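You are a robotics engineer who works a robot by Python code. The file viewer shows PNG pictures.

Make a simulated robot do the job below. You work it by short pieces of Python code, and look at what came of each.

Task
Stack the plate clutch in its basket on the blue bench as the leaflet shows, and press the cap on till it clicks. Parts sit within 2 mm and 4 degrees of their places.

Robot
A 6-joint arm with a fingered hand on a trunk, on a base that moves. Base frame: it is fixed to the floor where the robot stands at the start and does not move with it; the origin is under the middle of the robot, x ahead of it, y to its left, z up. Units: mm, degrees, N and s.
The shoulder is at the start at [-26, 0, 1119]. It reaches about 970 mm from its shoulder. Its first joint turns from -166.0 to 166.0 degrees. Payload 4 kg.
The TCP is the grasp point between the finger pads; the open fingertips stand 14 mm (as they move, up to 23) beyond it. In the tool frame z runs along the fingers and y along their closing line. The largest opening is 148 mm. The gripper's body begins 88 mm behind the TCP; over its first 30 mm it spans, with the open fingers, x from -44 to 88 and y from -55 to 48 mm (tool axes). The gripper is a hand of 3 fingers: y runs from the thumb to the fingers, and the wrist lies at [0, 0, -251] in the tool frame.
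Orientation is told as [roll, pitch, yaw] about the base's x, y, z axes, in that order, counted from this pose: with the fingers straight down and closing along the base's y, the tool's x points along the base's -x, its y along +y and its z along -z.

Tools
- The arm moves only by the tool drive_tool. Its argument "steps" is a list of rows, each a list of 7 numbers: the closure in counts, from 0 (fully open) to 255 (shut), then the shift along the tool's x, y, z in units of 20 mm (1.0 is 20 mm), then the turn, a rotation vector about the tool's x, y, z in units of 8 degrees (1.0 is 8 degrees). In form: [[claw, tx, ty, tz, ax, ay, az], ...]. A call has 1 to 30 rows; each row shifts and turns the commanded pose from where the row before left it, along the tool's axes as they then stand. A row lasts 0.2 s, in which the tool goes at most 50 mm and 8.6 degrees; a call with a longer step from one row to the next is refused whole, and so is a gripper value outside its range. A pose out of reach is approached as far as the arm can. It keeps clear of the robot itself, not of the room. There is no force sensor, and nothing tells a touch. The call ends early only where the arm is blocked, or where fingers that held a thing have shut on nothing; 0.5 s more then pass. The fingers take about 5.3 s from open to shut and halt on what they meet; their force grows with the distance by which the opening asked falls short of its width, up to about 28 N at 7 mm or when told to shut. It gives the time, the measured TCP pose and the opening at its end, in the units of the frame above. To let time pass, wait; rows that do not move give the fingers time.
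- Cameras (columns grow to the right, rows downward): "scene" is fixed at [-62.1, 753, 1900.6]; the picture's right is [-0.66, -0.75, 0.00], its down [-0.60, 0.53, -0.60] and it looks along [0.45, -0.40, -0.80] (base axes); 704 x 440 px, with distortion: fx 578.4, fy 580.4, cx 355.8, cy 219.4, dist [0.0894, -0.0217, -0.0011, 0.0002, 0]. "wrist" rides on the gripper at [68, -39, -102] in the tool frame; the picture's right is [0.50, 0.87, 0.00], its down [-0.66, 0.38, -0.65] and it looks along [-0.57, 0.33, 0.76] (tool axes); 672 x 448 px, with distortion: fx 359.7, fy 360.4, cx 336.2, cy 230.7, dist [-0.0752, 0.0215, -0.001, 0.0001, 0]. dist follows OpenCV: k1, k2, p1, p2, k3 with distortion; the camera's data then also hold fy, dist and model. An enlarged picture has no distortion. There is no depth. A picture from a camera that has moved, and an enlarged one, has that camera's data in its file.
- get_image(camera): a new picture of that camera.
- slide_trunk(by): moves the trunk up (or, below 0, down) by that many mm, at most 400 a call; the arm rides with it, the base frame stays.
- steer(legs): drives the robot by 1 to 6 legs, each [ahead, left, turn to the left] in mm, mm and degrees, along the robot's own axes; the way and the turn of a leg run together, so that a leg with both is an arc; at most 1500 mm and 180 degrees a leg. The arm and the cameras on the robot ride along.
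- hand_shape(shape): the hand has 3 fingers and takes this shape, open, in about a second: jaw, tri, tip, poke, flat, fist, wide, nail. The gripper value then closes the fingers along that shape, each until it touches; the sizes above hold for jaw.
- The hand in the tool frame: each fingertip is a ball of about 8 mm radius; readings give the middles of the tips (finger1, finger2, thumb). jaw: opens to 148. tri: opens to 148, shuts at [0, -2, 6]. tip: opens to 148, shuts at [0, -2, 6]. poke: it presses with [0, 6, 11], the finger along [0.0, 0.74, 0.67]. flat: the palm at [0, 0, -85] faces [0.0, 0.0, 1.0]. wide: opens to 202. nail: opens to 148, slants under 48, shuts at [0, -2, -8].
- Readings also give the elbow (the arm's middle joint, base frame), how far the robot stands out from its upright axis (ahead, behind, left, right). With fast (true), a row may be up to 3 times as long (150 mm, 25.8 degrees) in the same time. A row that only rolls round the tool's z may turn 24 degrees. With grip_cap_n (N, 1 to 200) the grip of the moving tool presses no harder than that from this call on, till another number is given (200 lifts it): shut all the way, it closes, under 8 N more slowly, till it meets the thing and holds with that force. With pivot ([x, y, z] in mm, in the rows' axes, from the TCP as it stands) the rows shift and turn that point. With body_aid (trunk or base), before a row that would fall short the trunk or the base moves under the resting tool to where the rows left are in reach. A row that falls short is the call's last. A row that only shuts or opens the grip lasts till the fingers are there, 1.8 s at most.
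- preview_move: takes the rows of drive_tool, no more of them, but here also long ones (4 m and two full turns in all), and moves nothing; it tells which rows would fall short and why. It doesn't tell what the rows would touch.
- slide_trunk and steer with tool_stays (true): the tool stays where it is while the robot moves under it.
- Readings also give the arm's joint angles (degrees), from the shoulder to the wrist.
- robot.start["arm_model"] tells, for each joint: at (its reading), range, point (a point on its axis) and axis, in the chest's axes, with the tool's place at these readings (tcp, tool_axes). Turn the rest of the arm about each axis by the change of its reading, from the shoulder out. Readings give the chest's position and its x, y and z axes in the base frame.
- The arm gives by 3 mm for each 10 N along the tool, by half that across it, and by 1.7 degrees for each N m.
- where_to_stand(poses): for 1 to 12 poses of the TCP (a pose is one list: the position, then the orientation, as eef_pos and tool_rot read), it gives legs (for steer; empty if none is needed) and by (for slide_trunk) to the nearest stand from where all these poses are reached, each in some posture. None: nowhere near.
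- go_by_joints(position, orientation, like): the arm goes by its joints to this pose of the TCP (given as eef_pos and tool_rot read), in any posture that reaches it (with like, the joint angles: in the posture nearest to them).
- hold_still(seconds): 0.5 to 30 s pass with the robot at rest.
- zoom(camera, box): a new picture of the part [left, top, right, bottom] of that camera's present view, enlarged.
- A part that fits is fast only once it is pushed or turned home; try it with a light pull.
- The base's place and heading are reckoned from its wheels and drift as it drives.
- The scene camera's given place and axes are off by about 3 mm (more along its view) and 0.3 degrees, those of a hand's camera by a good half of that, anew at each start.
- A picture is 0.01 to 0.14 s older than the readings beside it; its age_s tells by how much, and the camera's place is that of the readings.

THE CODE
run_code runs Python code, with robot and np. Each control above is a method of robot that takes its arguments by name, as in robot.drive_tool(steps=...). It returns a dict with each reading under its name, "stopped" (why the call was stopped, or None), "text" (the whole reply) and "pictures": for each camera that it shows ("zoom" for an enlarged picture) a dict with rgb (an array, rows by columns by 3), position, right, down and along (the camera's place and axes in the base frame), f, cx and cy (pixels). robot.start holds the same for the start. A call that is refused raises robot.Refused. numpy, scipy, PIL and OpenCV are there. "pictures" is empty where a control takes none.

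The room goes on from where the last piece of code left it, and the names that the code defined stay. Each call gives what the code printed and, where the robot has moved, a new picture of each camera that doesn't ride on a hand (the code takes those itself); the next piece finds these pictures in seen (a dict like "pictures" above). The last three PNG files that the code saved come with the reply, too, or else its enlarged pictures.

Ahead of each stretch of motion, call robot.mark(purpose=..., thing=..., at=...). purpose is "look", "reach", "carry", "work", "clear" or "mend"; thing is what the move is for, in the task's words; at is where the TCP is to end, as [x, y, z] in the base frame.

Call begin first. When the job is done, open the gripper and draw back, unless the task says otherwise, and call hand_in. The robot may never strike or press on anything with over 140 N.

Request:
begin()

```text
The code runs in /workdir/runs/start0.
time_s: 0.0
eef_pos: [397.9, -88.7, 1061.0]
tool_rot: [0.0, 0.0, 0.1]
opening: 147.7
shape: jaw
fingertips: [[71.1, 41.3, 5.8], [-71.3, 41.2, 6.5], [-0.4, -82.0, 5.4]]
joint angles: [12.7, 6.1, 0.0, 110.3, 2.1, 55.9, -103.8]
elbow: [98.6, -16.7, 1473.0]
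trunk travel left (down, up): [-270.0, 47.0]
robot x, y, heading: [-1.3, -2.3, -0.1]
stands out: [481.0, 282.0, 332.0, 260.0]
chest position: [-55.3, -0.7, 1122.4]
chest axes: [[0.9905, 0.0, -0.1378], [0.0, 1.0, 0.0], [0.1378, 0.0, 0.9905]]
at 0 s; pictures: scene
```

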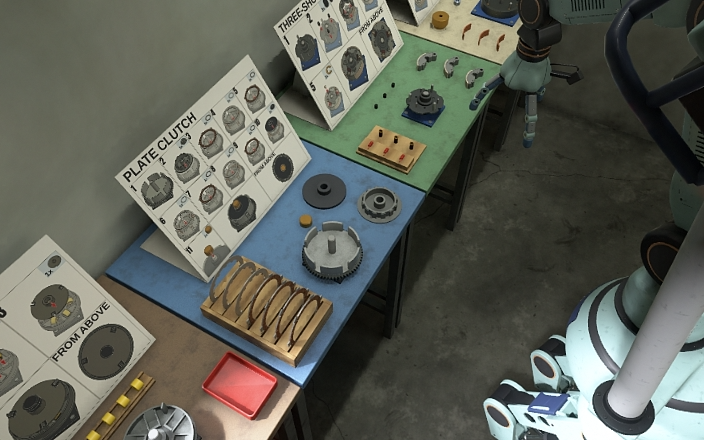

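```python
from PIL import Image
import json
def save(p,name,scale=1):
    im=Image.fromarray(p['rgb'])
    if scale!=1: im=im.resize((int(im.width*scale),int(im.height*scale)),Image.LANCZOS)
    im.save(name)
print({k:v for k,v in robot.start.items() if k not in('pictures',)})
r=robot.zoom(camera='scene',box=[110,50,320,290]); p=r['pictures']['zoom']; print(p['rgb'].shape,{k:v for k,v in p.items() if k!='rgb'}); save(p,'a.png')
r=robot.zoom(camera='scene',box=[280,160,420,290]); p=r['pictures']['zoom']; save(p,'b.png')
r=robot.zoom(camera='scene',box=[190,240,345,375]); p=r['pictures']['zoom']; save(p,'c.png')
```

```text
{'stopped': None, 'text': 'time_s: 0.0\neef_pos: [397.9, -88.7, 1061.0]\ntool_rot: [0.0, 0.0, 0.1]\nopening: 147.7\nshape: jaw\nfingertips: [[71.1, 41.3, 5.8], [-71.3, 41.2, 6.5], [-0.4, -82.0, 5.4]]\njoint angles: [12.7, 6.1, 0.0, 110.3, 2.1, 55.9, -103.8]\nelbow: [98.6, -16.7, 1473.0]\ntrunk travel left (down, up): [-270.0, 47.0]\nrobot x, y, heading: [-1.3, -2.3, -0.1]\nstands out: [481.0, 282.0, 332.0, 260.0]\nchest position: [-55.3, -0.7, 1122.4]\nchest axes: [[0.9905, 0.0, -0.1378], [0.0, 1.0, 0.0], [0.1378, 0.0, 0.9905]]', 'time_s': 0.0, 'eef_pos': [397.9, -88.7, 1061.0], 'tool_rot': [0.0, 0.0, 0.1], 'opening': 147.7, 'shape': 'jaw', 'fingertips': [[71.1, 41.3, 5.8], [-71.3, 41.2, 6.5], [-0.4, -82.0, 5.4]], 'joint angles': [12.7, 6.1, 0.0, 110.3, 2.1, 55.9, -103.8], 'elbow': [98.6, -16.7, 1473.0], 'trunk travel left (down, up)': [-270.0, 47.0], 'robot x, y, heading': [-1.3, -2.3, -0.1], 'stands out': [481.0, 282.0, 332.0, 260.0], 'chest position': [-55.3, -0.7, 1122.4], 'chest axes': [[0.9905, 0.0, -0.1378], [0.0, 1.0, 0.0], [0.1378, 0.0, 0.9905]], 'arm_model': {'at': [12.7, 6.07, 0.0, 110.32, 2.1, 55.88, -103.76], 'range': [[-164.0, 164.0], [-84.0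, 118.0], [0.0, 0.0], [2.0, 147.0], [-164.0, 164.0], [-115.0, 115.0], [-172.0, 172.0]], 'point': [[30.0, 0.0, -167.5], [30.0, 0.0, 0.0], [41.6, -2.6, 111.7], [105.5, -17.0, 368.3], [218.6, -42.5, 353.2], [424.0, -88.8, 248.7], [433.6, -88.8, 179.4]], 'axis': [[0.0, 0.0, -1.0], [0.2198, 0.9755, 0.0], [0.0, 0.0, 0.0], [0.2198, 0.9755, 0.0], [0.8739, -0.1969, -0.4445], [0.2356, 0.9713, 0.0328], [0.1381, -0.0001, -0.9904]], 'slides': [False, False, False, False, False, False, False], 'tcp': [458.6, -88.8, 0.5], 'tool_axes': [[-0.9904, 0.0, -0.1381], [0.0, 1.0, -0.0001], [0.1381, -0.0001, -0.9904]]}}
(442, 704, 3) {'position': array([ -62.1,  753. , 1900.6]), 'right': array([-0.6618, -0.7496,  0.    ]), 'down': array([-0.6007,  0.5304, -0.5982]), 'along': array([ 0.4485, -0.3959, -0.8013]), 'f': 1074.7, 'cx': 609.7, 'cy': 310.9, 'age_s': 0.104}
at 0 s; pictures: a.png, b.png, c.png
```

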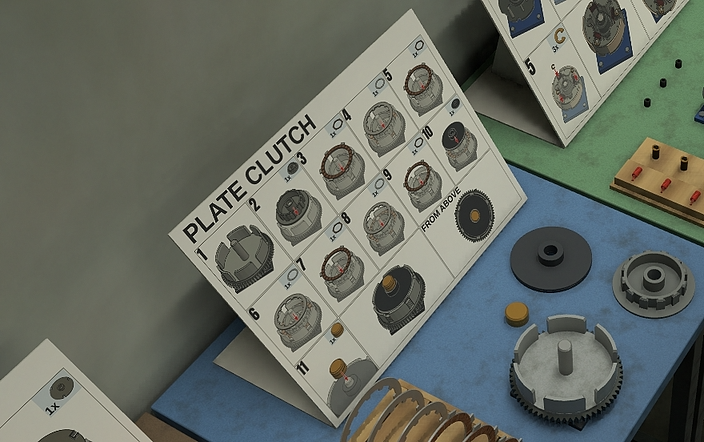

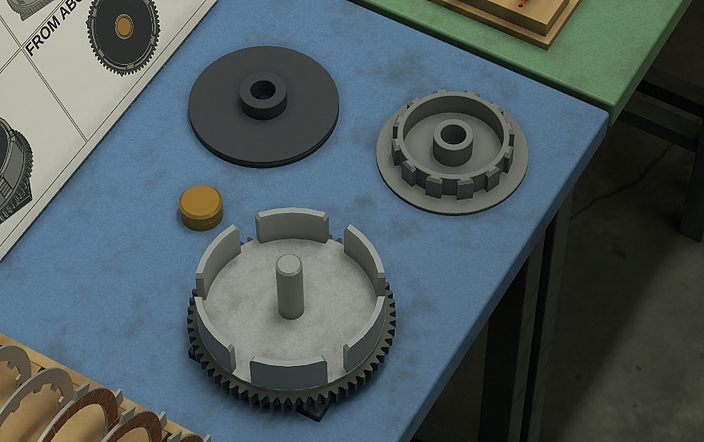

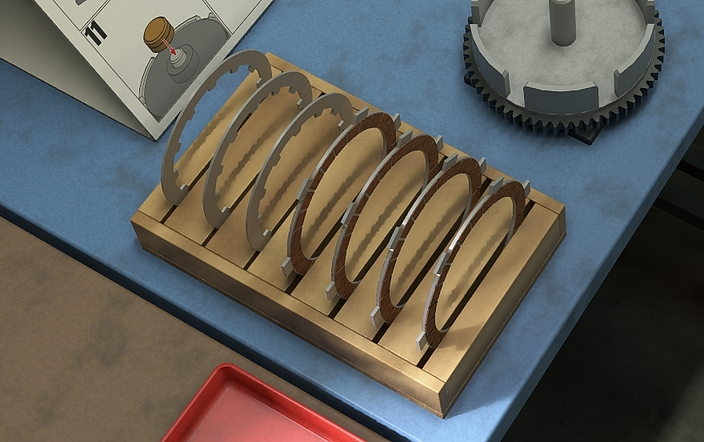

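```python
import cv2
def zoom(box,cam='scene'):
    r=robot.zoom(camera=cam,box=box); return r['pictures']['zoom']
def rect(p,src,W,H):
    M=cv2.getPerspectiveTransform(np.float32(src),np.float32([[0,0],[W,0],[W,H],[0,H]]))
    return cv2.warpPerspective(p['rgb'],M,(W,H),flags=cv2.INTER_CUBIC)
def ray(p,u,v):
    d=np.array(p['along'])+np.array(p['right'])*(u-p['cx'])/p['f']+np.array(p['down'])*(v-p['cy'])/p.get('fy',p['f'])
    return d/np.linalg.norm(d)
def proj(p,X):
    X=np.atleast_2d(X)-np.array(p['position'])
    z=X@np.array(p['along']);x=X@np.array(p['right'])/z;y=X@np.array(p['down'])/z
    if 'dist' in p and p['dist'] is not None:
        k1,k2,p1,p2,k3=p['dist']; r2=x*x+y*y; rad=1+k1*r2+k2*r2**2+k3*r2**3
        x,y=x*rad+2*p1*x*y+p2*(r2+2*x*x), y*rad+p1*(r2+2*y*y)+2*p2*x*y
    return np.c_[p['cx']+p['f']*x,p['cy']+p.get('fy',p['f'])*y]
za=zoom([110,50,320,290])
corn=[(169,233),(412,8),(527,198),(337,427)]
rays=[ray(za,*c) for c in corn]
tiles=[]
for x in range(110,320,80):
    for y in range(45,290,55):
        tiles.append(zoom([x,y,x+110,y+69]))
W,H=2000,1500
acc=np.zeros((H,W,3));wt=np.zeros((H,W,1))
for t in tiles:
    src=proj(t,np.array(t['position'])+1000*np.array(rays))
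    M=cv2.getPerspectiveTransform(np.float32(src),np.float32([[0,0],[W,0],[W,H],[0,H]]))
    im=cv2.warpPerspective(t['rgb'],M,(W,H),flags=cv2.INTER_CUBIC)
    m=np.zeros(t['rgb'].shape[:2],np.float32); m[4:-4,4:-4]=1
    m=cv2.warpPerspective(m,M,(W,H))[...,None]
    acc+=im*m;wt+=m
L=(acc/np.maximum(wt,1e-6)).astype(np.uint8)
Image.fromarray(L).save('a.png')
```

```text
at 0 s; pictures: a.png
```

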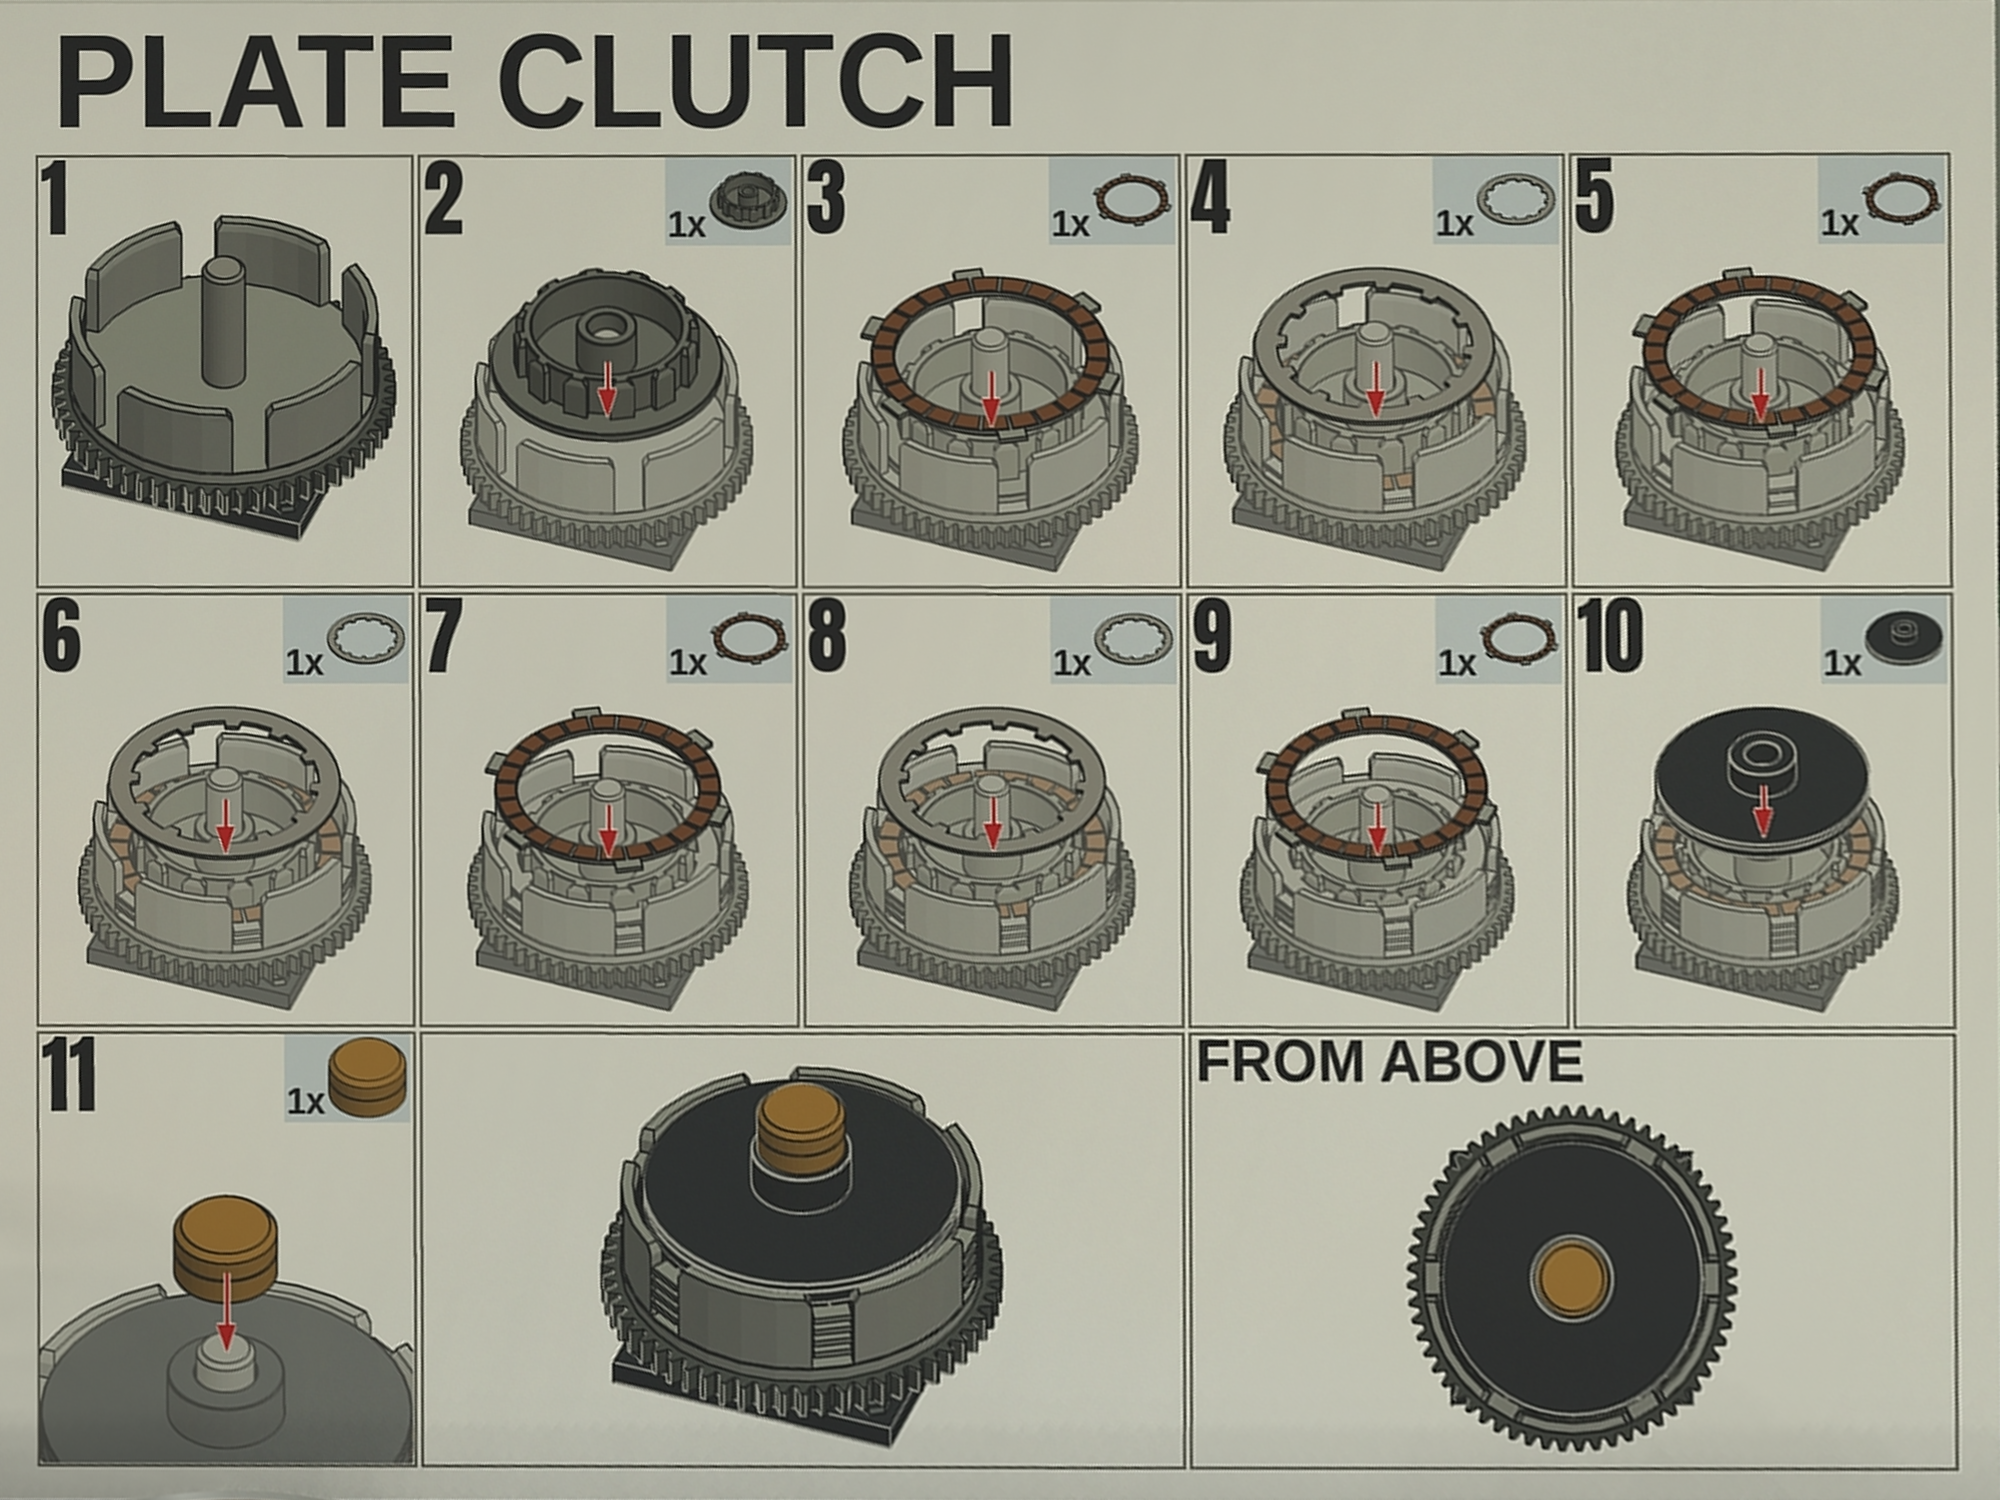

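```python
r=robot.get_image(camera='wrist'); w0=r['pictures']['wrist']; print({k:v for k,v in w0.items() if k!='rgb'}); save(w0,'a.png',2)
r=robot.get_image(camera='scene'); s0=r['pictures']['scene']; print({k:v for k,v in s0.items() if k!='rgb'}); save(s0,'b.png',2)
zh=zoom([440,0,620,160]); save(zh,'c.png',2)
```

```text
{'position': array([ 331.2, -128. , 1161.7]), 'right': array([-5.010e-01,  8.654e-01,  1.000e-04]), 'down': array([0.6551, 0.379 , 0.6536]), 'along': array([ 0.5656,  0.3274, -0.7568]), 'f': 359.7, 'cx': 336.2, 'cy': 230.7, 'fy': 360.4, 'dist': array([-0.0752,  0.0215, -0.001 ,  0.0001,  0.    ]), 'model': 'radial', 'age_s': 0.03}
{'position': array([ -62.1,  753. , 1900.6]), 'right': array([-0.6618, -0.7496,  0.    ]), 'down': array([-0.6007,  0.5304, -0.5982]), 'along': array([ 0.4485, -0.3959, -0.8013]), 'f': 578.4, 'cx': 355.8, 'cy': 219.4, 'fy': 580.4, 'dist': array([ 0.0894, -0.0217, -0.0011,  0.0002,  0.    ]), 'model': 'radial', 'age_s': 0.104}
at 0 s; pictures: a.png, b.png, c.png
```

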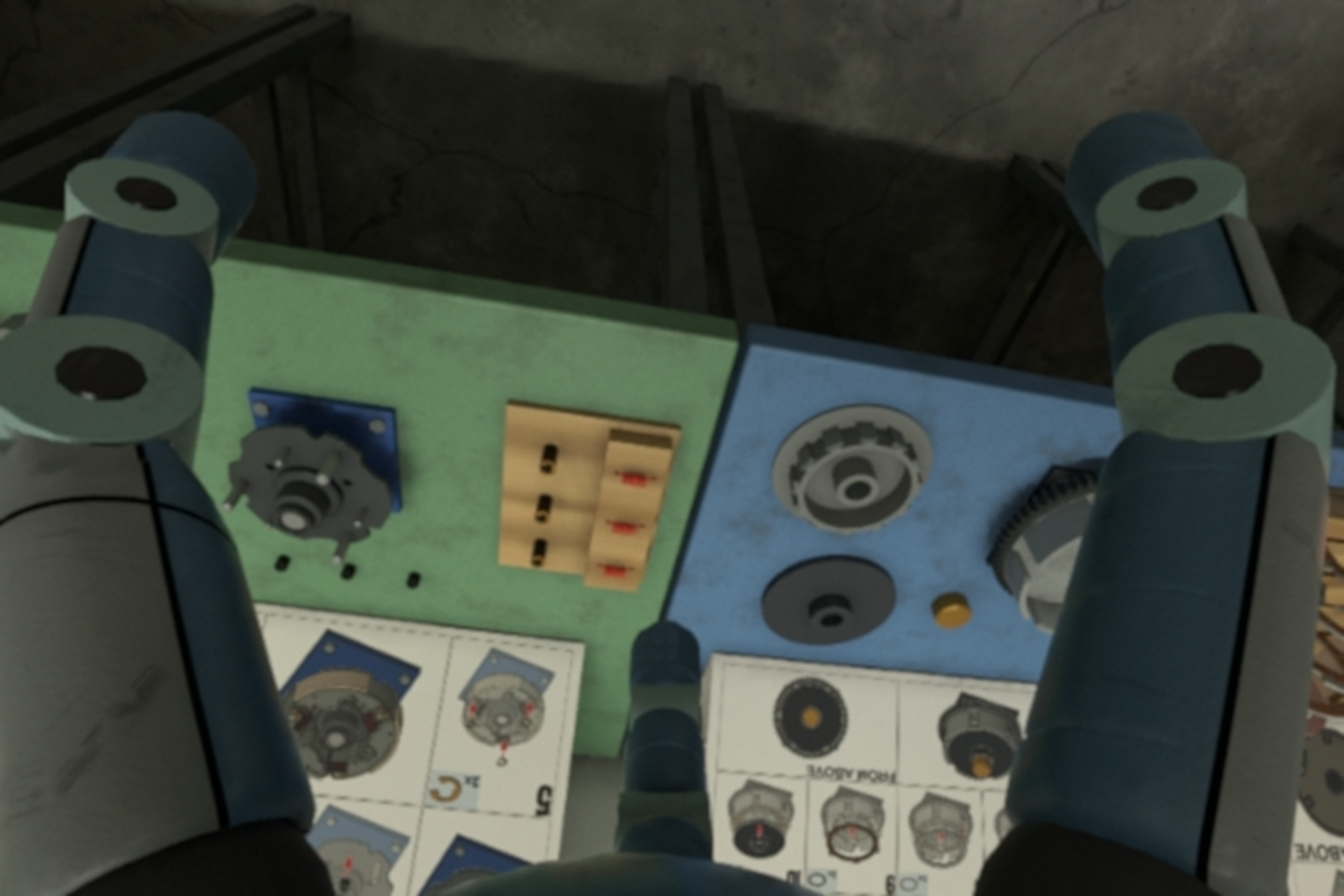

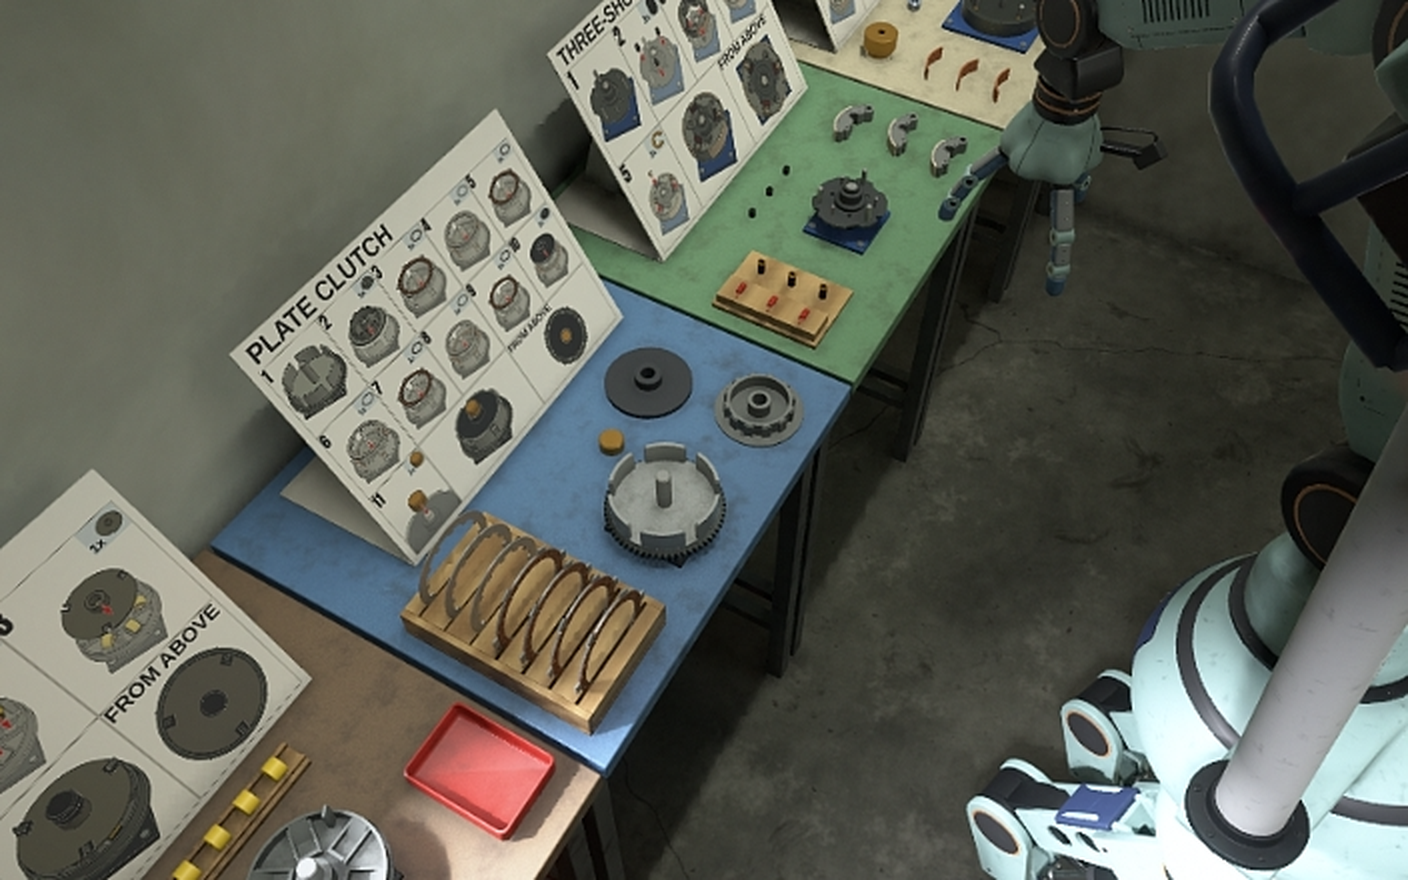

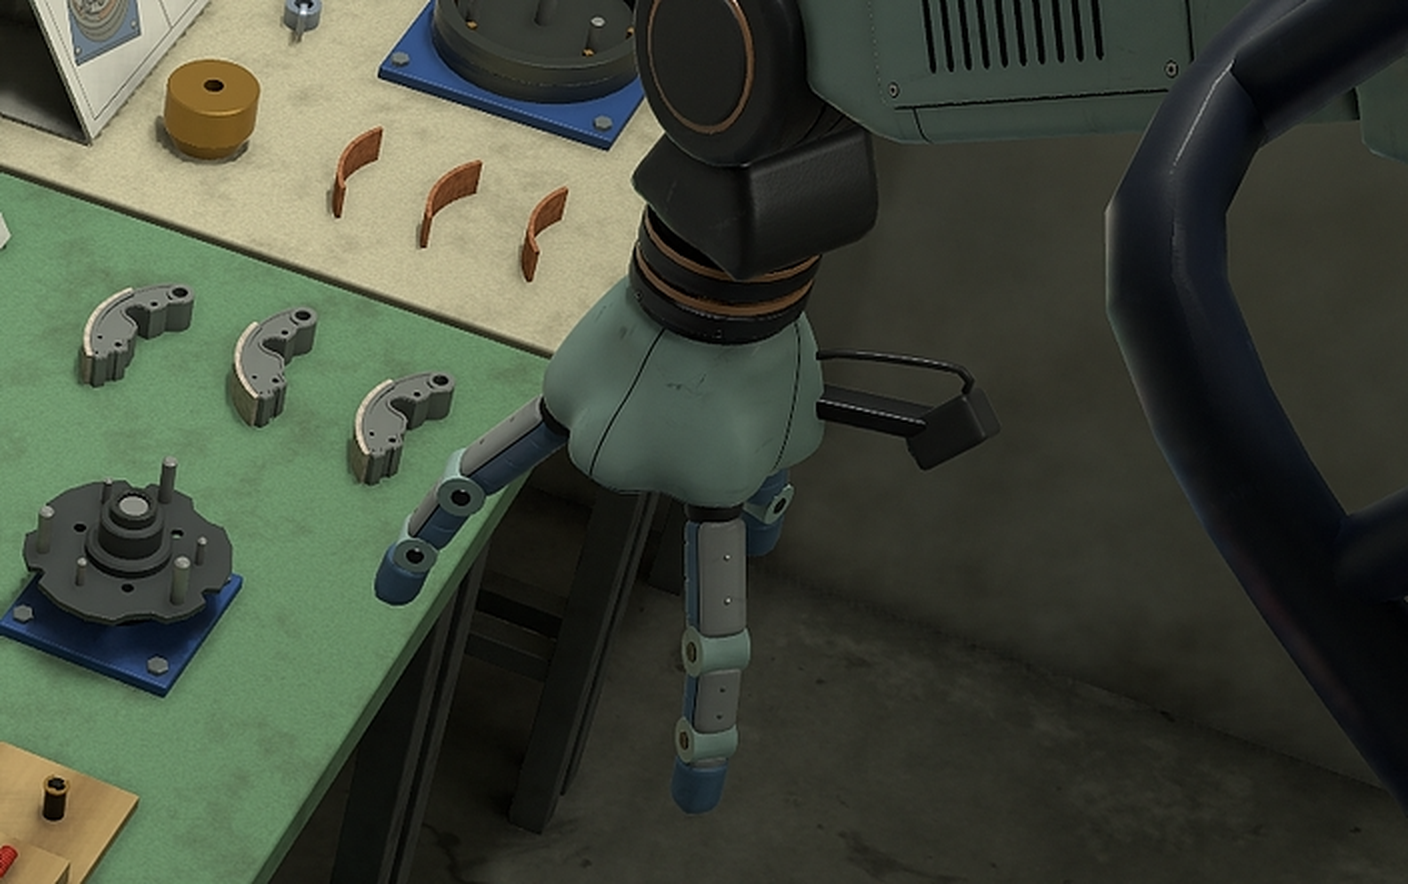

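```python
wz1=zoom([360,160,560,330],'wrist'); save(wz1,'a.png',2); print({k:v for k,v in wz1.items() if k!='rgb'},wz1['rgb'].shape)
sz1=zoom([295,160,425,235]); save(sz1,'b.png',2); print({k:v for k,v in sz1.items() if k!='rgb'},sz1['rgb'].shape)
sz2=zoom([280,212,390,288]); save(sz2,'c.png',2); print({k:v for k,v in sz2.items() if k!='rgb'},sz2['rgb'].shape)
```

```text
{'position': array([ 331.2, -128. , 1161.7]), 'right': array([-5.010e-01,  8.654e-01,  1.000e-04]), 'down': array([0.6551, 0.379 , 0.6536]), 'along': array([ 0.5656,  0.3274, -0.7568]), 'f': 920.4, 'cx': 9.6, 'cy': 185.3, 'age_s': 0.03} (448, 672, 3)
{'position': array([ -62.1,  753. , 1900.6]), 'right': array([-0.6618, -0.7496,  0.    ]), 'down': array([-0.6007,  0.5304, -0.5982]), 'along': array([ 0.4485, -0.3959, -0.8013]), 'f': 3135.7, 'cx': 329.3, 'cy': 338.8, 'age_s': 0.104} (442, 704, 3)
{'position': array([ -62.1,  753. , 1900.6]), 'right': array([-0.6618, -0.7496,  0.    ]), 'down': array([-0.6007,  0.5304, -0.5982]), 'along': array([ 0.4485, -0.3959, -0.8013]), 'f': 3375.1, 'cx': 472.9, 'cy': 42.9, 'age_s': 0.104} (442, 704, 3)
at 0 s; pictures: a.png, b.png, c.png
```

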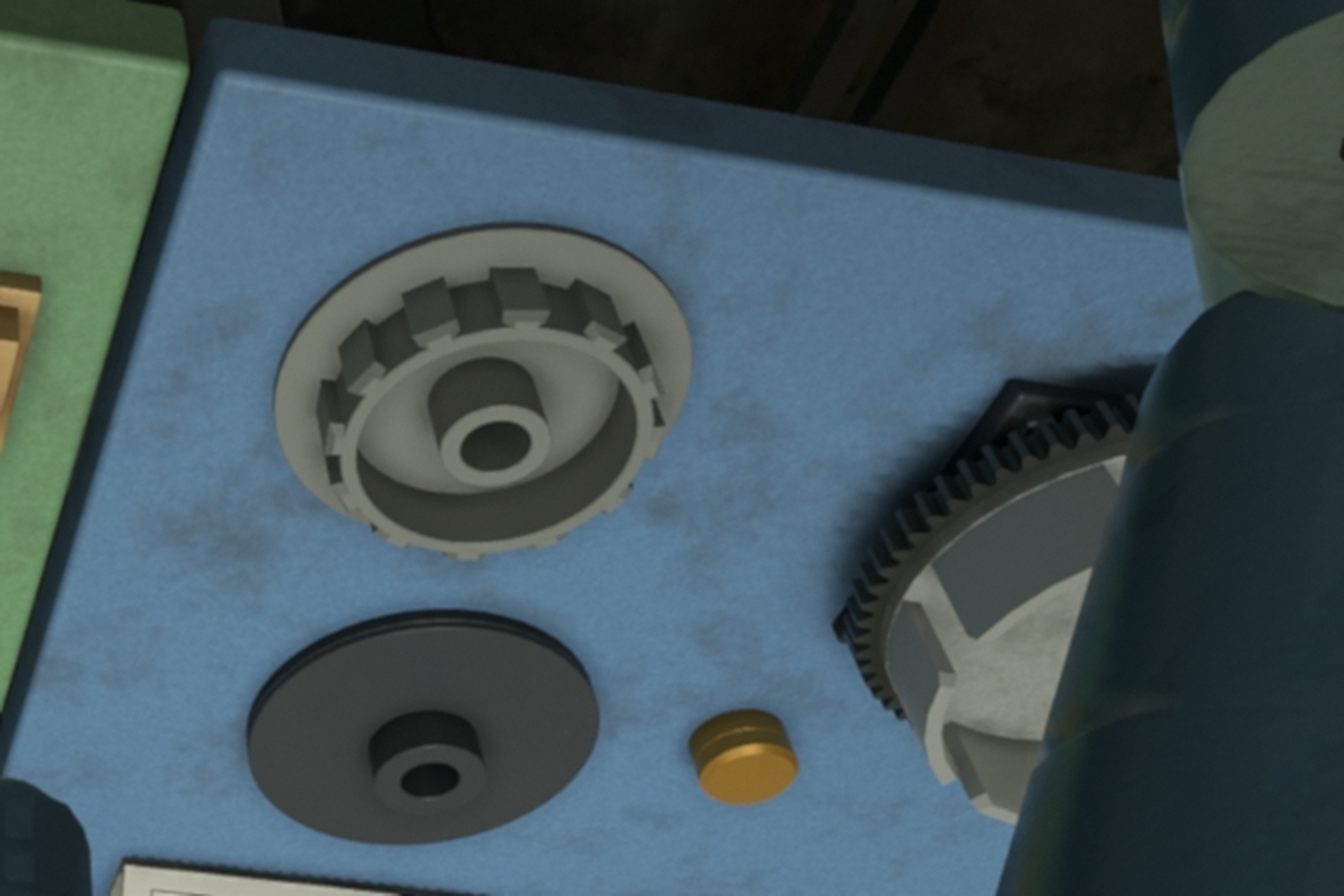

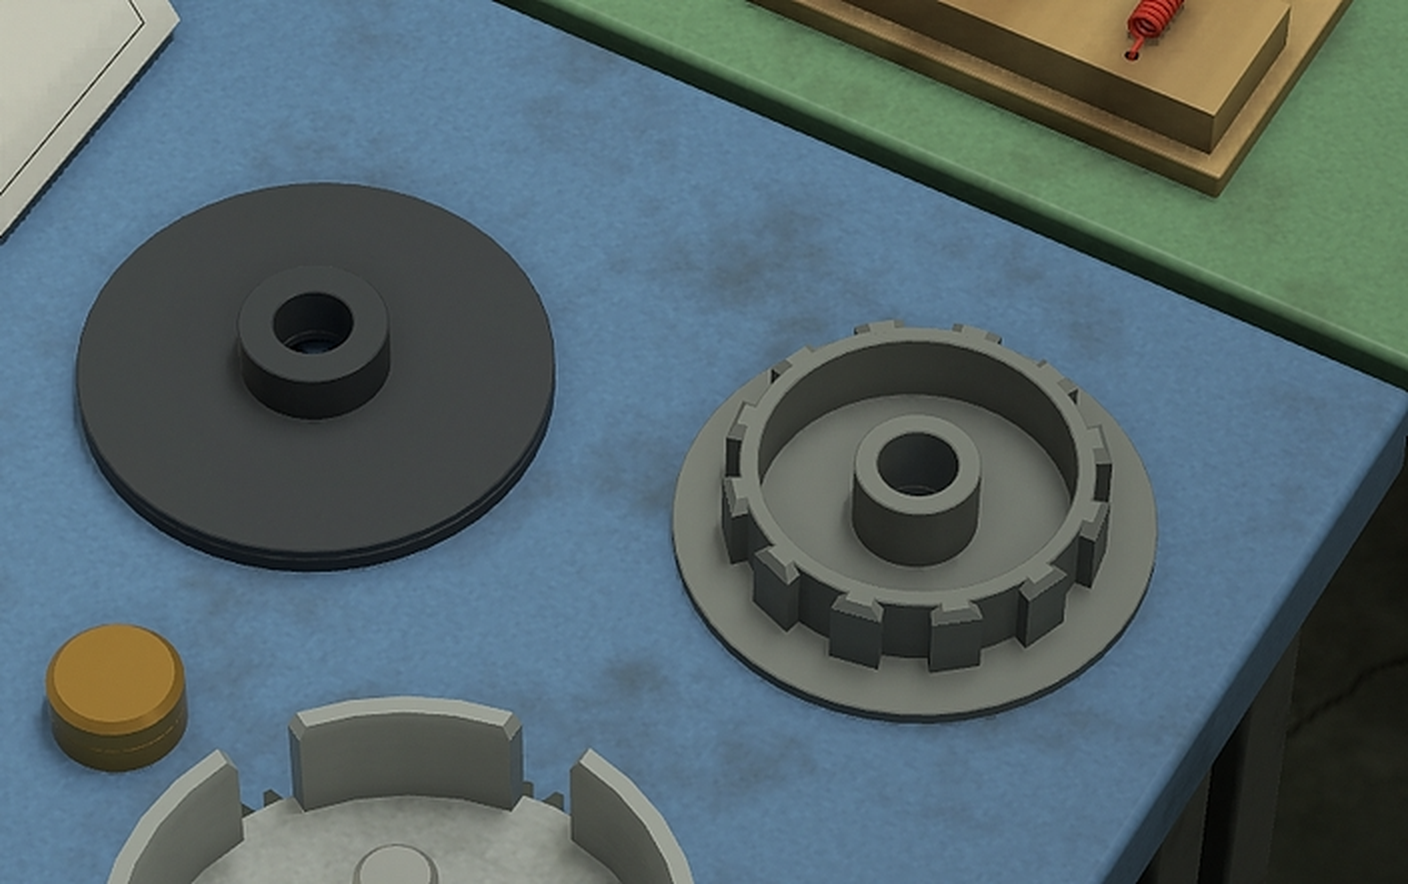

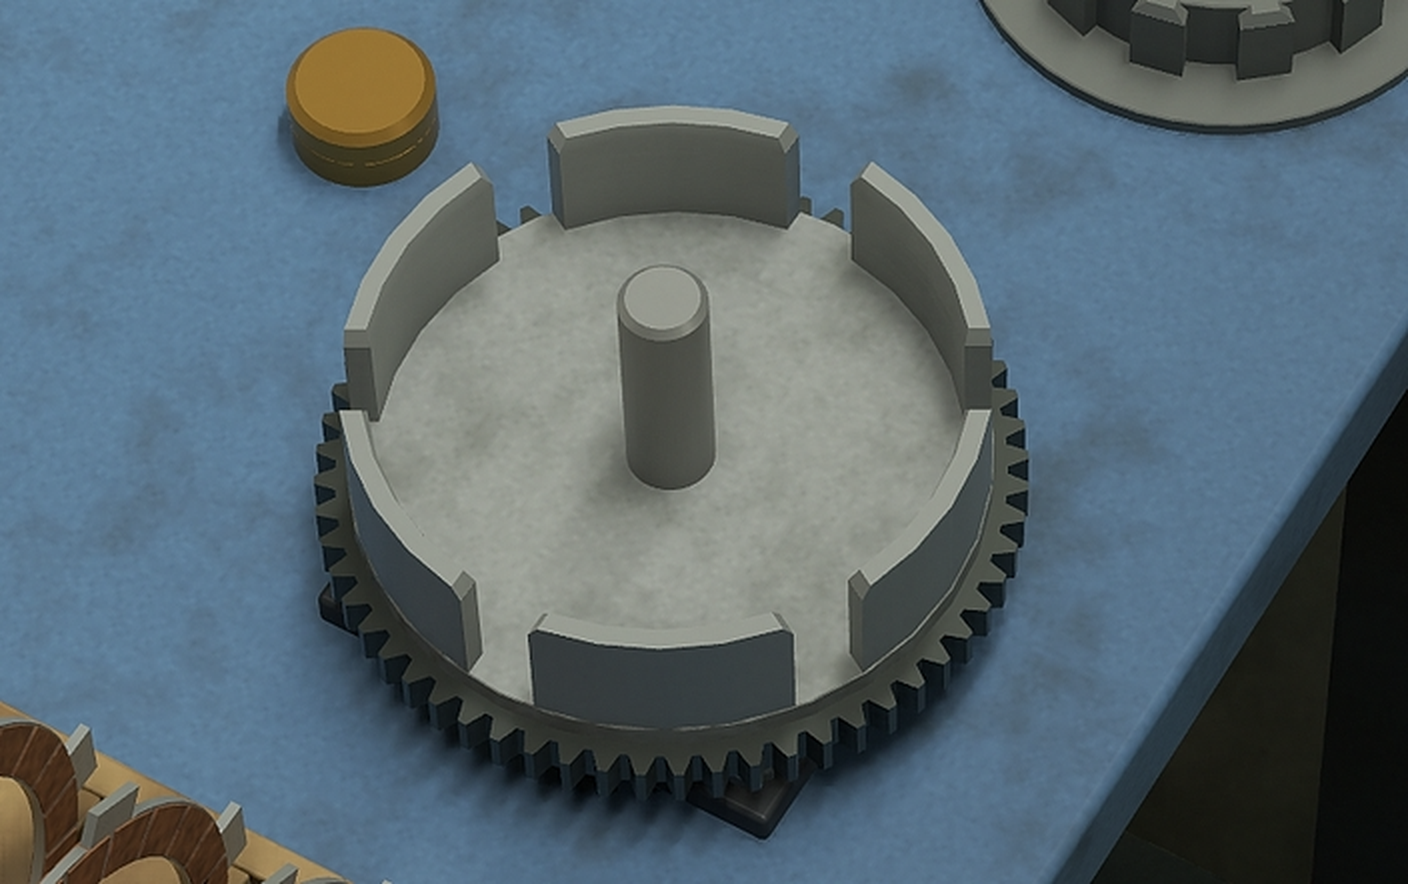

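```python
def ray(p,u,v):
    x=(u-p['cx'])/p['f']; y=(v-p['cy'])/p.get('fy',p['f'])
    if p.get('dist') is not None:
        K=np.array([[p['f'],0,p['cx']],[0,p['fy'],p['cy']],[0,0,1.]])
        x,y=cv2.undistortPoints(np.array([[[u,v]]],float),K,np.array(p['dist'],float))[0,0]
    d=np.array(p['along'])+np.array(p['right'])*x+np.array(p['down'])*y
    return d/np.linalg.norm(d)
def tri(obs):
    A=np.zeros((3,3));b=np.zeros(3);L=[]
    for p,u,v in obs:
        d=ray(p,u,v);M=np.eye(3)-np.outer(d,d);A+=M;b+=M@p['position'];L.append((M,p['position']))
    X=np.linalg.solve(A,b)
    return X,[round(float(np.linalg.norm(M@(X-c))),2) for M,c in L]
def onz(p,u,v,z):
    d=ray(p,u,v);c=np.array(p['position']);return c+d*(z-c[2])/d[2]
np.set_printoptions(precision=2,suppress=True,linewidth=160)
for n,a,b in [('hub boss',(496,445),(918,464)),('pp boss',(430,779),(313,323)),('cap',(747,779),(116,673)),('corner',(222,72),(1408,392)),('leaf',(124,862),(180,20))]:
    print(n,tri([(wz1,a[0]/2,a[1]/2),(sz1,b[0]/2,b[1]/2)]))
sz3=zoom([195,250,305,320]); save(sz3,'a.png',2)
sz4=zoom([235,278,345,348]); save(sz4,'b.png',2)
sz5=zoom([190,240,345,375]); save(sz5,'c.png',2)
```

```text
hub boss (array([548.25, 137.46, 819.96]), [0.62, 0.62])
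pp boss (array([668.3 , 211.32, 818.77]), [0.91, 0.91])
cap (array([624.99, 302.84, 812.3 ]), [0.67, 0.67])
corner (array([503.59,  25.53, 795.4 ]), [0.74, 0.74])
leaf (array([772.31, 167.28, 802.27]), [1.09, 1.09])
at 0 s; pictures: a.png, b.png, c.png
```

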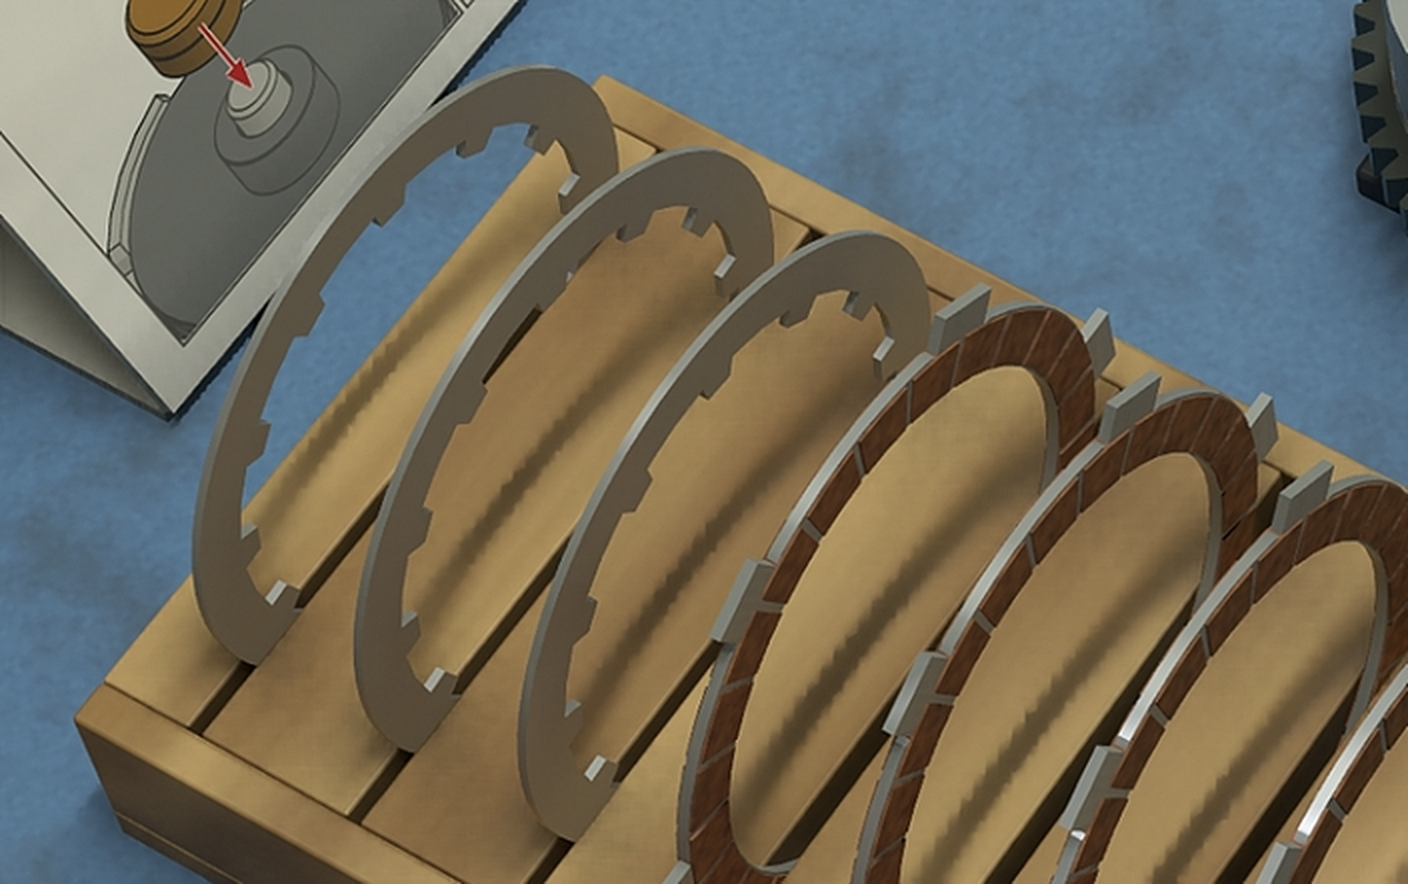

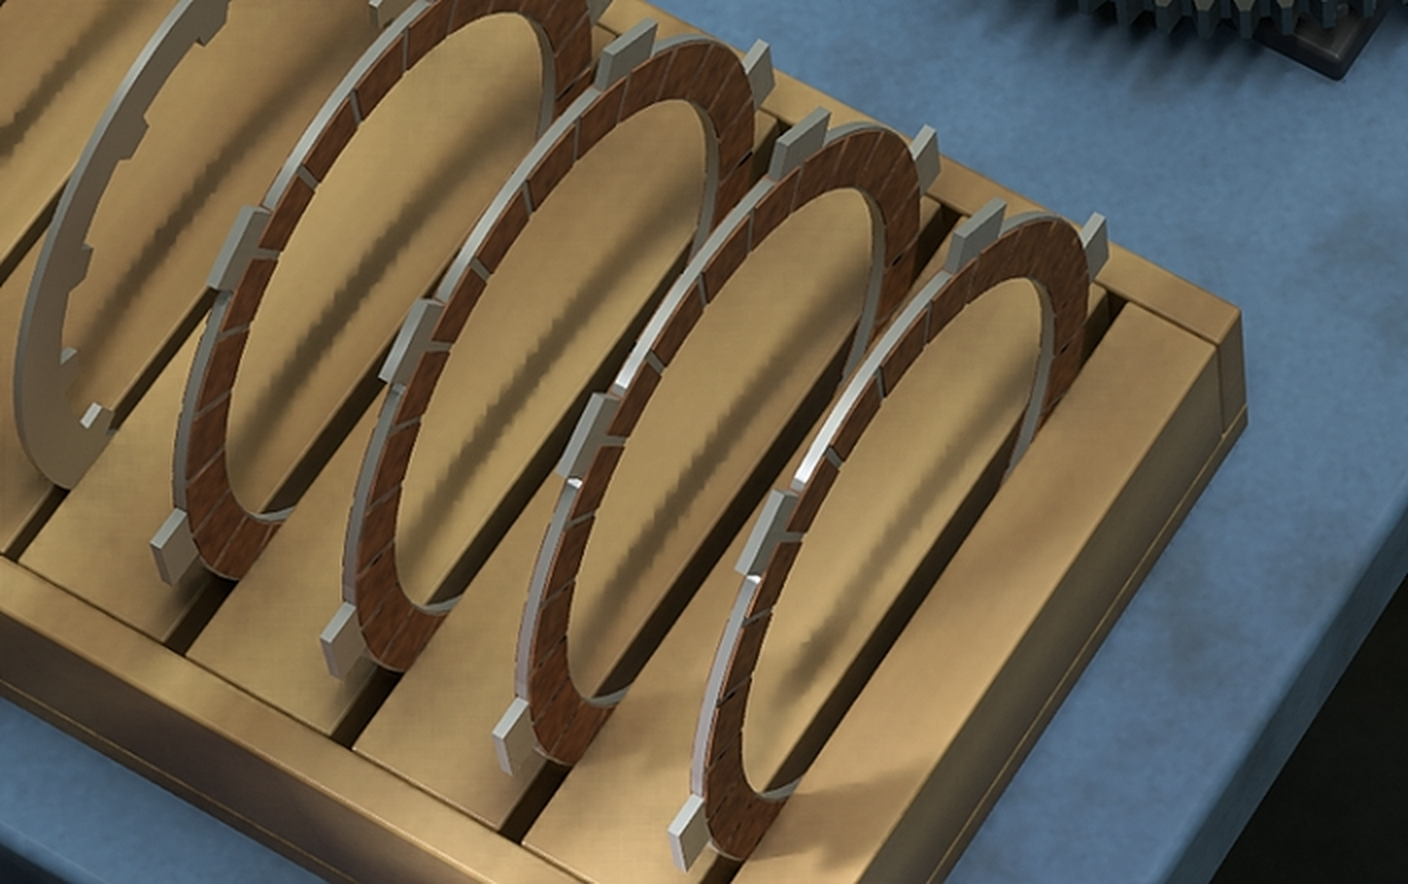

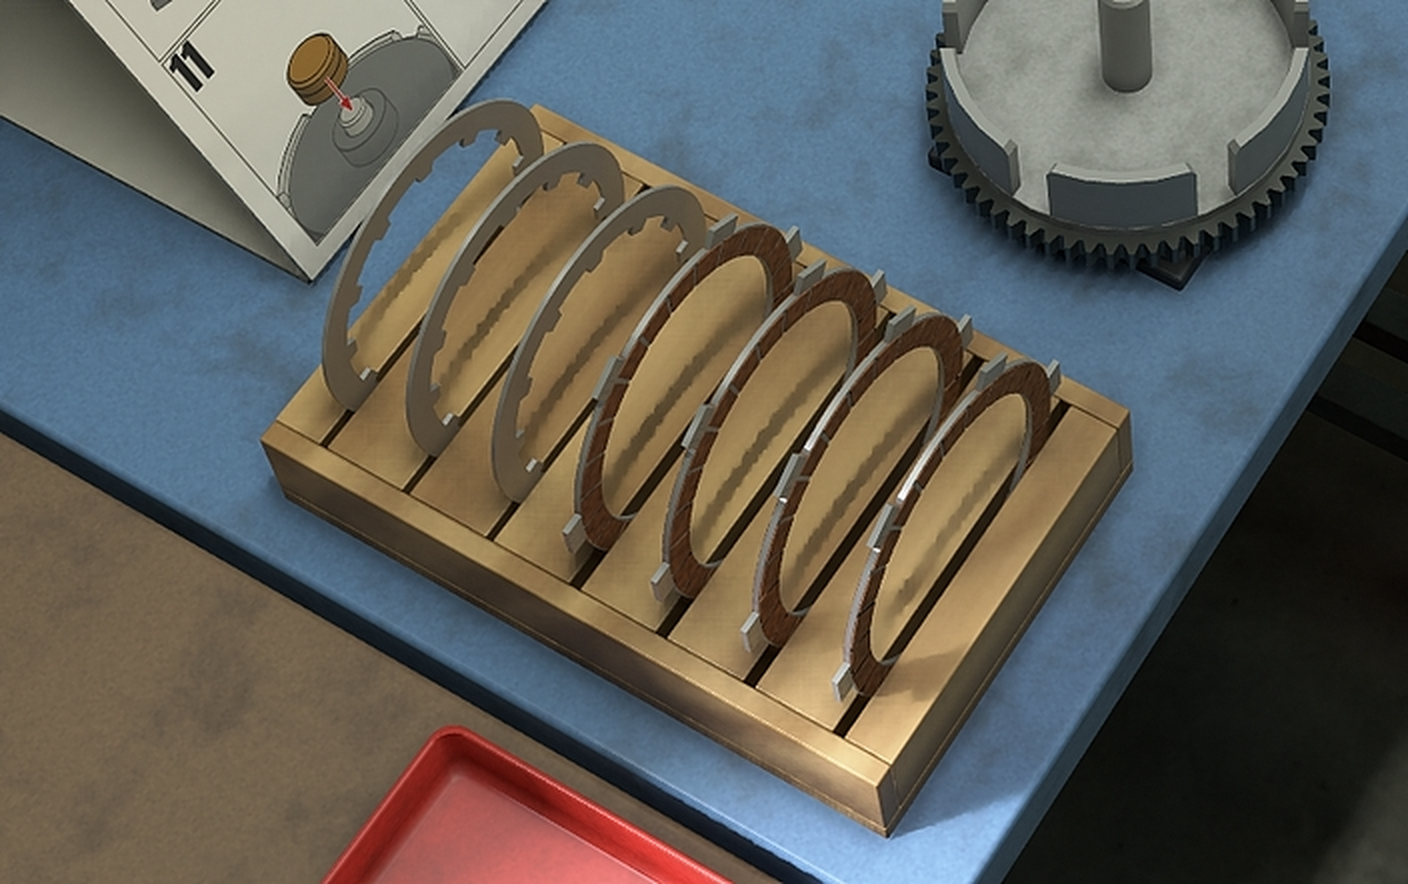

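```python
from scipy.optimize import least_squares
from scipy.spatial.transform import Rotation as Rot
ZT=795.5
def P2(p,u,v,z): return onz(p,u/2,v/2,z)
def vert(p,top,bot,zb):
    B=P2(p,*bot,zb); d=ray(p,top[0]/2,top[1]/2); c=p['position']
    t=((B-c)[:2]@d[:2])/(d[:2]@d[:2]); return c+t*d
print('rack corner', P2(sz5,888,836,ZT), vert(sz5,(876,782),(888,836),ZT))
print('rack corner', P2(sz5,1133,470,ZT), vert(sz5,(1130,408),(1133,470),ZT))
print('rack corner', P2(sz5,287,497,ZT), vert(sz5,(261,440),(287,497),ZT))
zr=vert(sz5,(876,782),(888,836),ZT)[2]
C=[P2(sz5,*c,zr) for c in [(876,782),(1130,408),(536,104),(261,440)]]
print(np.array(C))
for i in range(4): d=C[(i+1)%4]-C[i]; print(np.linalg.norm(d),np.degrees(np.arctan2(d[1],d[0])))
print('slots',np.array([P2(sz5,*c,zr) for c in [(840,732),(750,684),(662,636),(576,587),(491,539),(408,492),(325,445)]]))
print('table edge',P2(sz5,985,880,ZT),P2(sz5,1406,208,ZT),P2(sz1,1408,392,ZT))
print('leaf',P2(sz5,310,281,ZT),P2(sz1,175,35,ZT))
# hub
print('hub flange',P2(sz1,673,525,ZT+3),P2(sz1,1157,525,ZT+3))
print('hub top',P2(sz1,757,465,820),P2(sz1,1080,465,820),P2(sz1,740,465,820),P2(sz1,1096,465,820))
print('boss',np.linalg.norm(P2(sz1,854,464,820)-P2(sz1,981,464,820)),np.linalg.norm(P2(sz1,877,464,820)-P2(sz1,959,464,820)))
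print('pp',np.linalg.norm(P2(sz1,77,368,802)-P2(sz1,555,368,802)),np.linalg.norm(P2(sz1,238,323,819)-P2(sz1,389,323,819)))
print('cap',np.linalg.norm(P2(sz1,46,680,811)-P2(sz1,186,680,811)))
print('basket base corner',P2(sz2,764,839,ZT),P2(sz2,321,617,ZT), P2(wz1,1010,379,ZT),P2(wz1,834,628,ZT))
for z in (820,825,830): print(z,P2(sz2,670,455,z),vert(sz2,(662,298),(670,455),z))
```

```text
rack corner [359.96 540.28 795.5 ] [360.04 540.44 835.99]
rack corner [405.59 404.7  795.5 ] [405.38 404.41 836.78]
rack corner [578.1  614.72 795.5 ] [578.12 614.83 833.96]
[[360.04 540.44 835.99]
 [405.72 404.15 835.99]
 [623.58 478.73 835.99]
 [576.9  615.1  835.99]]
143.74243085759073 -71.47007457956525
230.27091329499873 18.89670655606116
144.13677160473242 108.89681364722264
229.35082157003765 -161.0040445198148
slots [[379.59 538.8  835.99]
 [409.66 549.67 835.99]
 [439.83 560.25 835.99]
 [470.36 570.36 835.99]
 [500.92 580.61 835.99]
 [531.3  590.75 835.99]
 [562.17 601.06 835.99]]
table edge [329.63 526.93 795.5 ] [420.15 271.72 795.5 ] [504.36  25.42 795.5 ]
leaf [641.33 565.31 795.5 ] [775.8  166.94 795.5 ]
hub flange [584.52 177.92 798.5 ] [512.97  96.88 798.5 ]
hub top [572.24 164.09 820.  ] [525.08 110.68 820.  ] [574.72 166.9  820.  ] [522.75 108.03 820.  ]
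boss 28.02001022187871 18.091660143260203
pp 108.4899852293443 33.93031883220459
cap 30.34486708736975
basket base corner [446.24 350.03 795.5 ] [540.34 382.05 795.5 ] [476.43 258.2  795.5 ] [570.86 292.19 795.5 ]
820 [511.47 317.32 820.  ] [511.32 317.13 872.56]
825 [508.81 319.34 825.  ] [508.67 319.15 877.32]
830 [506.16 321.35 830.  ] [506.02 321.16 882.08]
at 0 s; pictures: none, as the robot has not moved
```

```python
A0=np.radians(18.9); U=np.array([np.cos(A0),np.sin(A0),0]); V=np.array([-np.sin(A0),np.cos(A0),0]); Z=np.array([0,0,1.])
def ortho(p,O,ex,ey,half=70,s=8,circles=(),spokes=(),gain=1.0):
    n=int(2*half*s); g=(np.arange(n)-n/2)/s
    X,Y=np.meshgrid(g,-g); P=np.array(O)+X.reshape(-1,1)*ex+Y.reshape(-1,1)*ey
    uv=proj(p,P).reshape(n,n,2).astype(np.float32)
    im=cv2.remap(p['rgb'],uv[...,0]-PO,uv[...,1]-PO,cv2.INTER_CUBIC)
    im=np.clip(im*gain,0,255).astype(np.uint8)
    for r in circles:
        for a in np.radians(np.arange(0,360,2)): cv2.circle(im,(int(round(n/2+s*r*np.cos(a))),int(round(n/2-s*r*np.sin(a)))),1,(255,0,0),-1)
    for a in np.radians(spokes): cv2.line(im,(n//2,n//2),(int(n/2+n/2*np.cos(a)),int(n/2-n/2*np.sin(a))),(0,255,0),1)
    return im
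PO=0.5
EX=np.array([1.,0,0]);EY=np.array([0,1.,0])
print('wall',vert(sz2,(566,137),(570,227),825.5),vert(sz2,(779,137),(783,227),825.5), P2(sz2,566,228,825.5),P2(sz2,499,260,825.5),P2(sz2,787,228,825.5),P2(sz2,852,259,825.5))
Image.fromarray(ortho(sz2,[508.5,319.4,853.5],EX,EY,circles=(56,61),spokes=np.arange(6)*60+48.9)).save('a.png')
Image.fromarray(ortho(sz1,P2(sz1,918,464,819.5),EX,EY,half=56,s=10,circles=(9,14,35.5,39,43))).save('b.png')
RC=np.mean(C,axis=0); print(RC,RC@U,RC@V)
i1=ortho(sz4,np.r_[RC[:2],853.5]+U*(-1.7),-V,Z,half=66,s=7,circles=(44,54,61))
i2=ortho(sz3,np.r_[RC[:2],853.5]+U*(96-1),-V,Z,half=66,s=7,circles=(40,44,54))
Image.fromarray(np.hstack([i1,i2])).save('c.png')
```

```text
wall [562.14 299.33 855.17] [535.   268.68 855.26] [562.8  300.52 825.5 ] [565.53 315.19 825.5 ] [534.18 268.1  825.5 ] [520.16 263.44 825.5 ]
[491.56 509.6  835.99] 630.1307742365829 322.90370494781223
at 0 s; pictures: a.png, b.png, c.png
```

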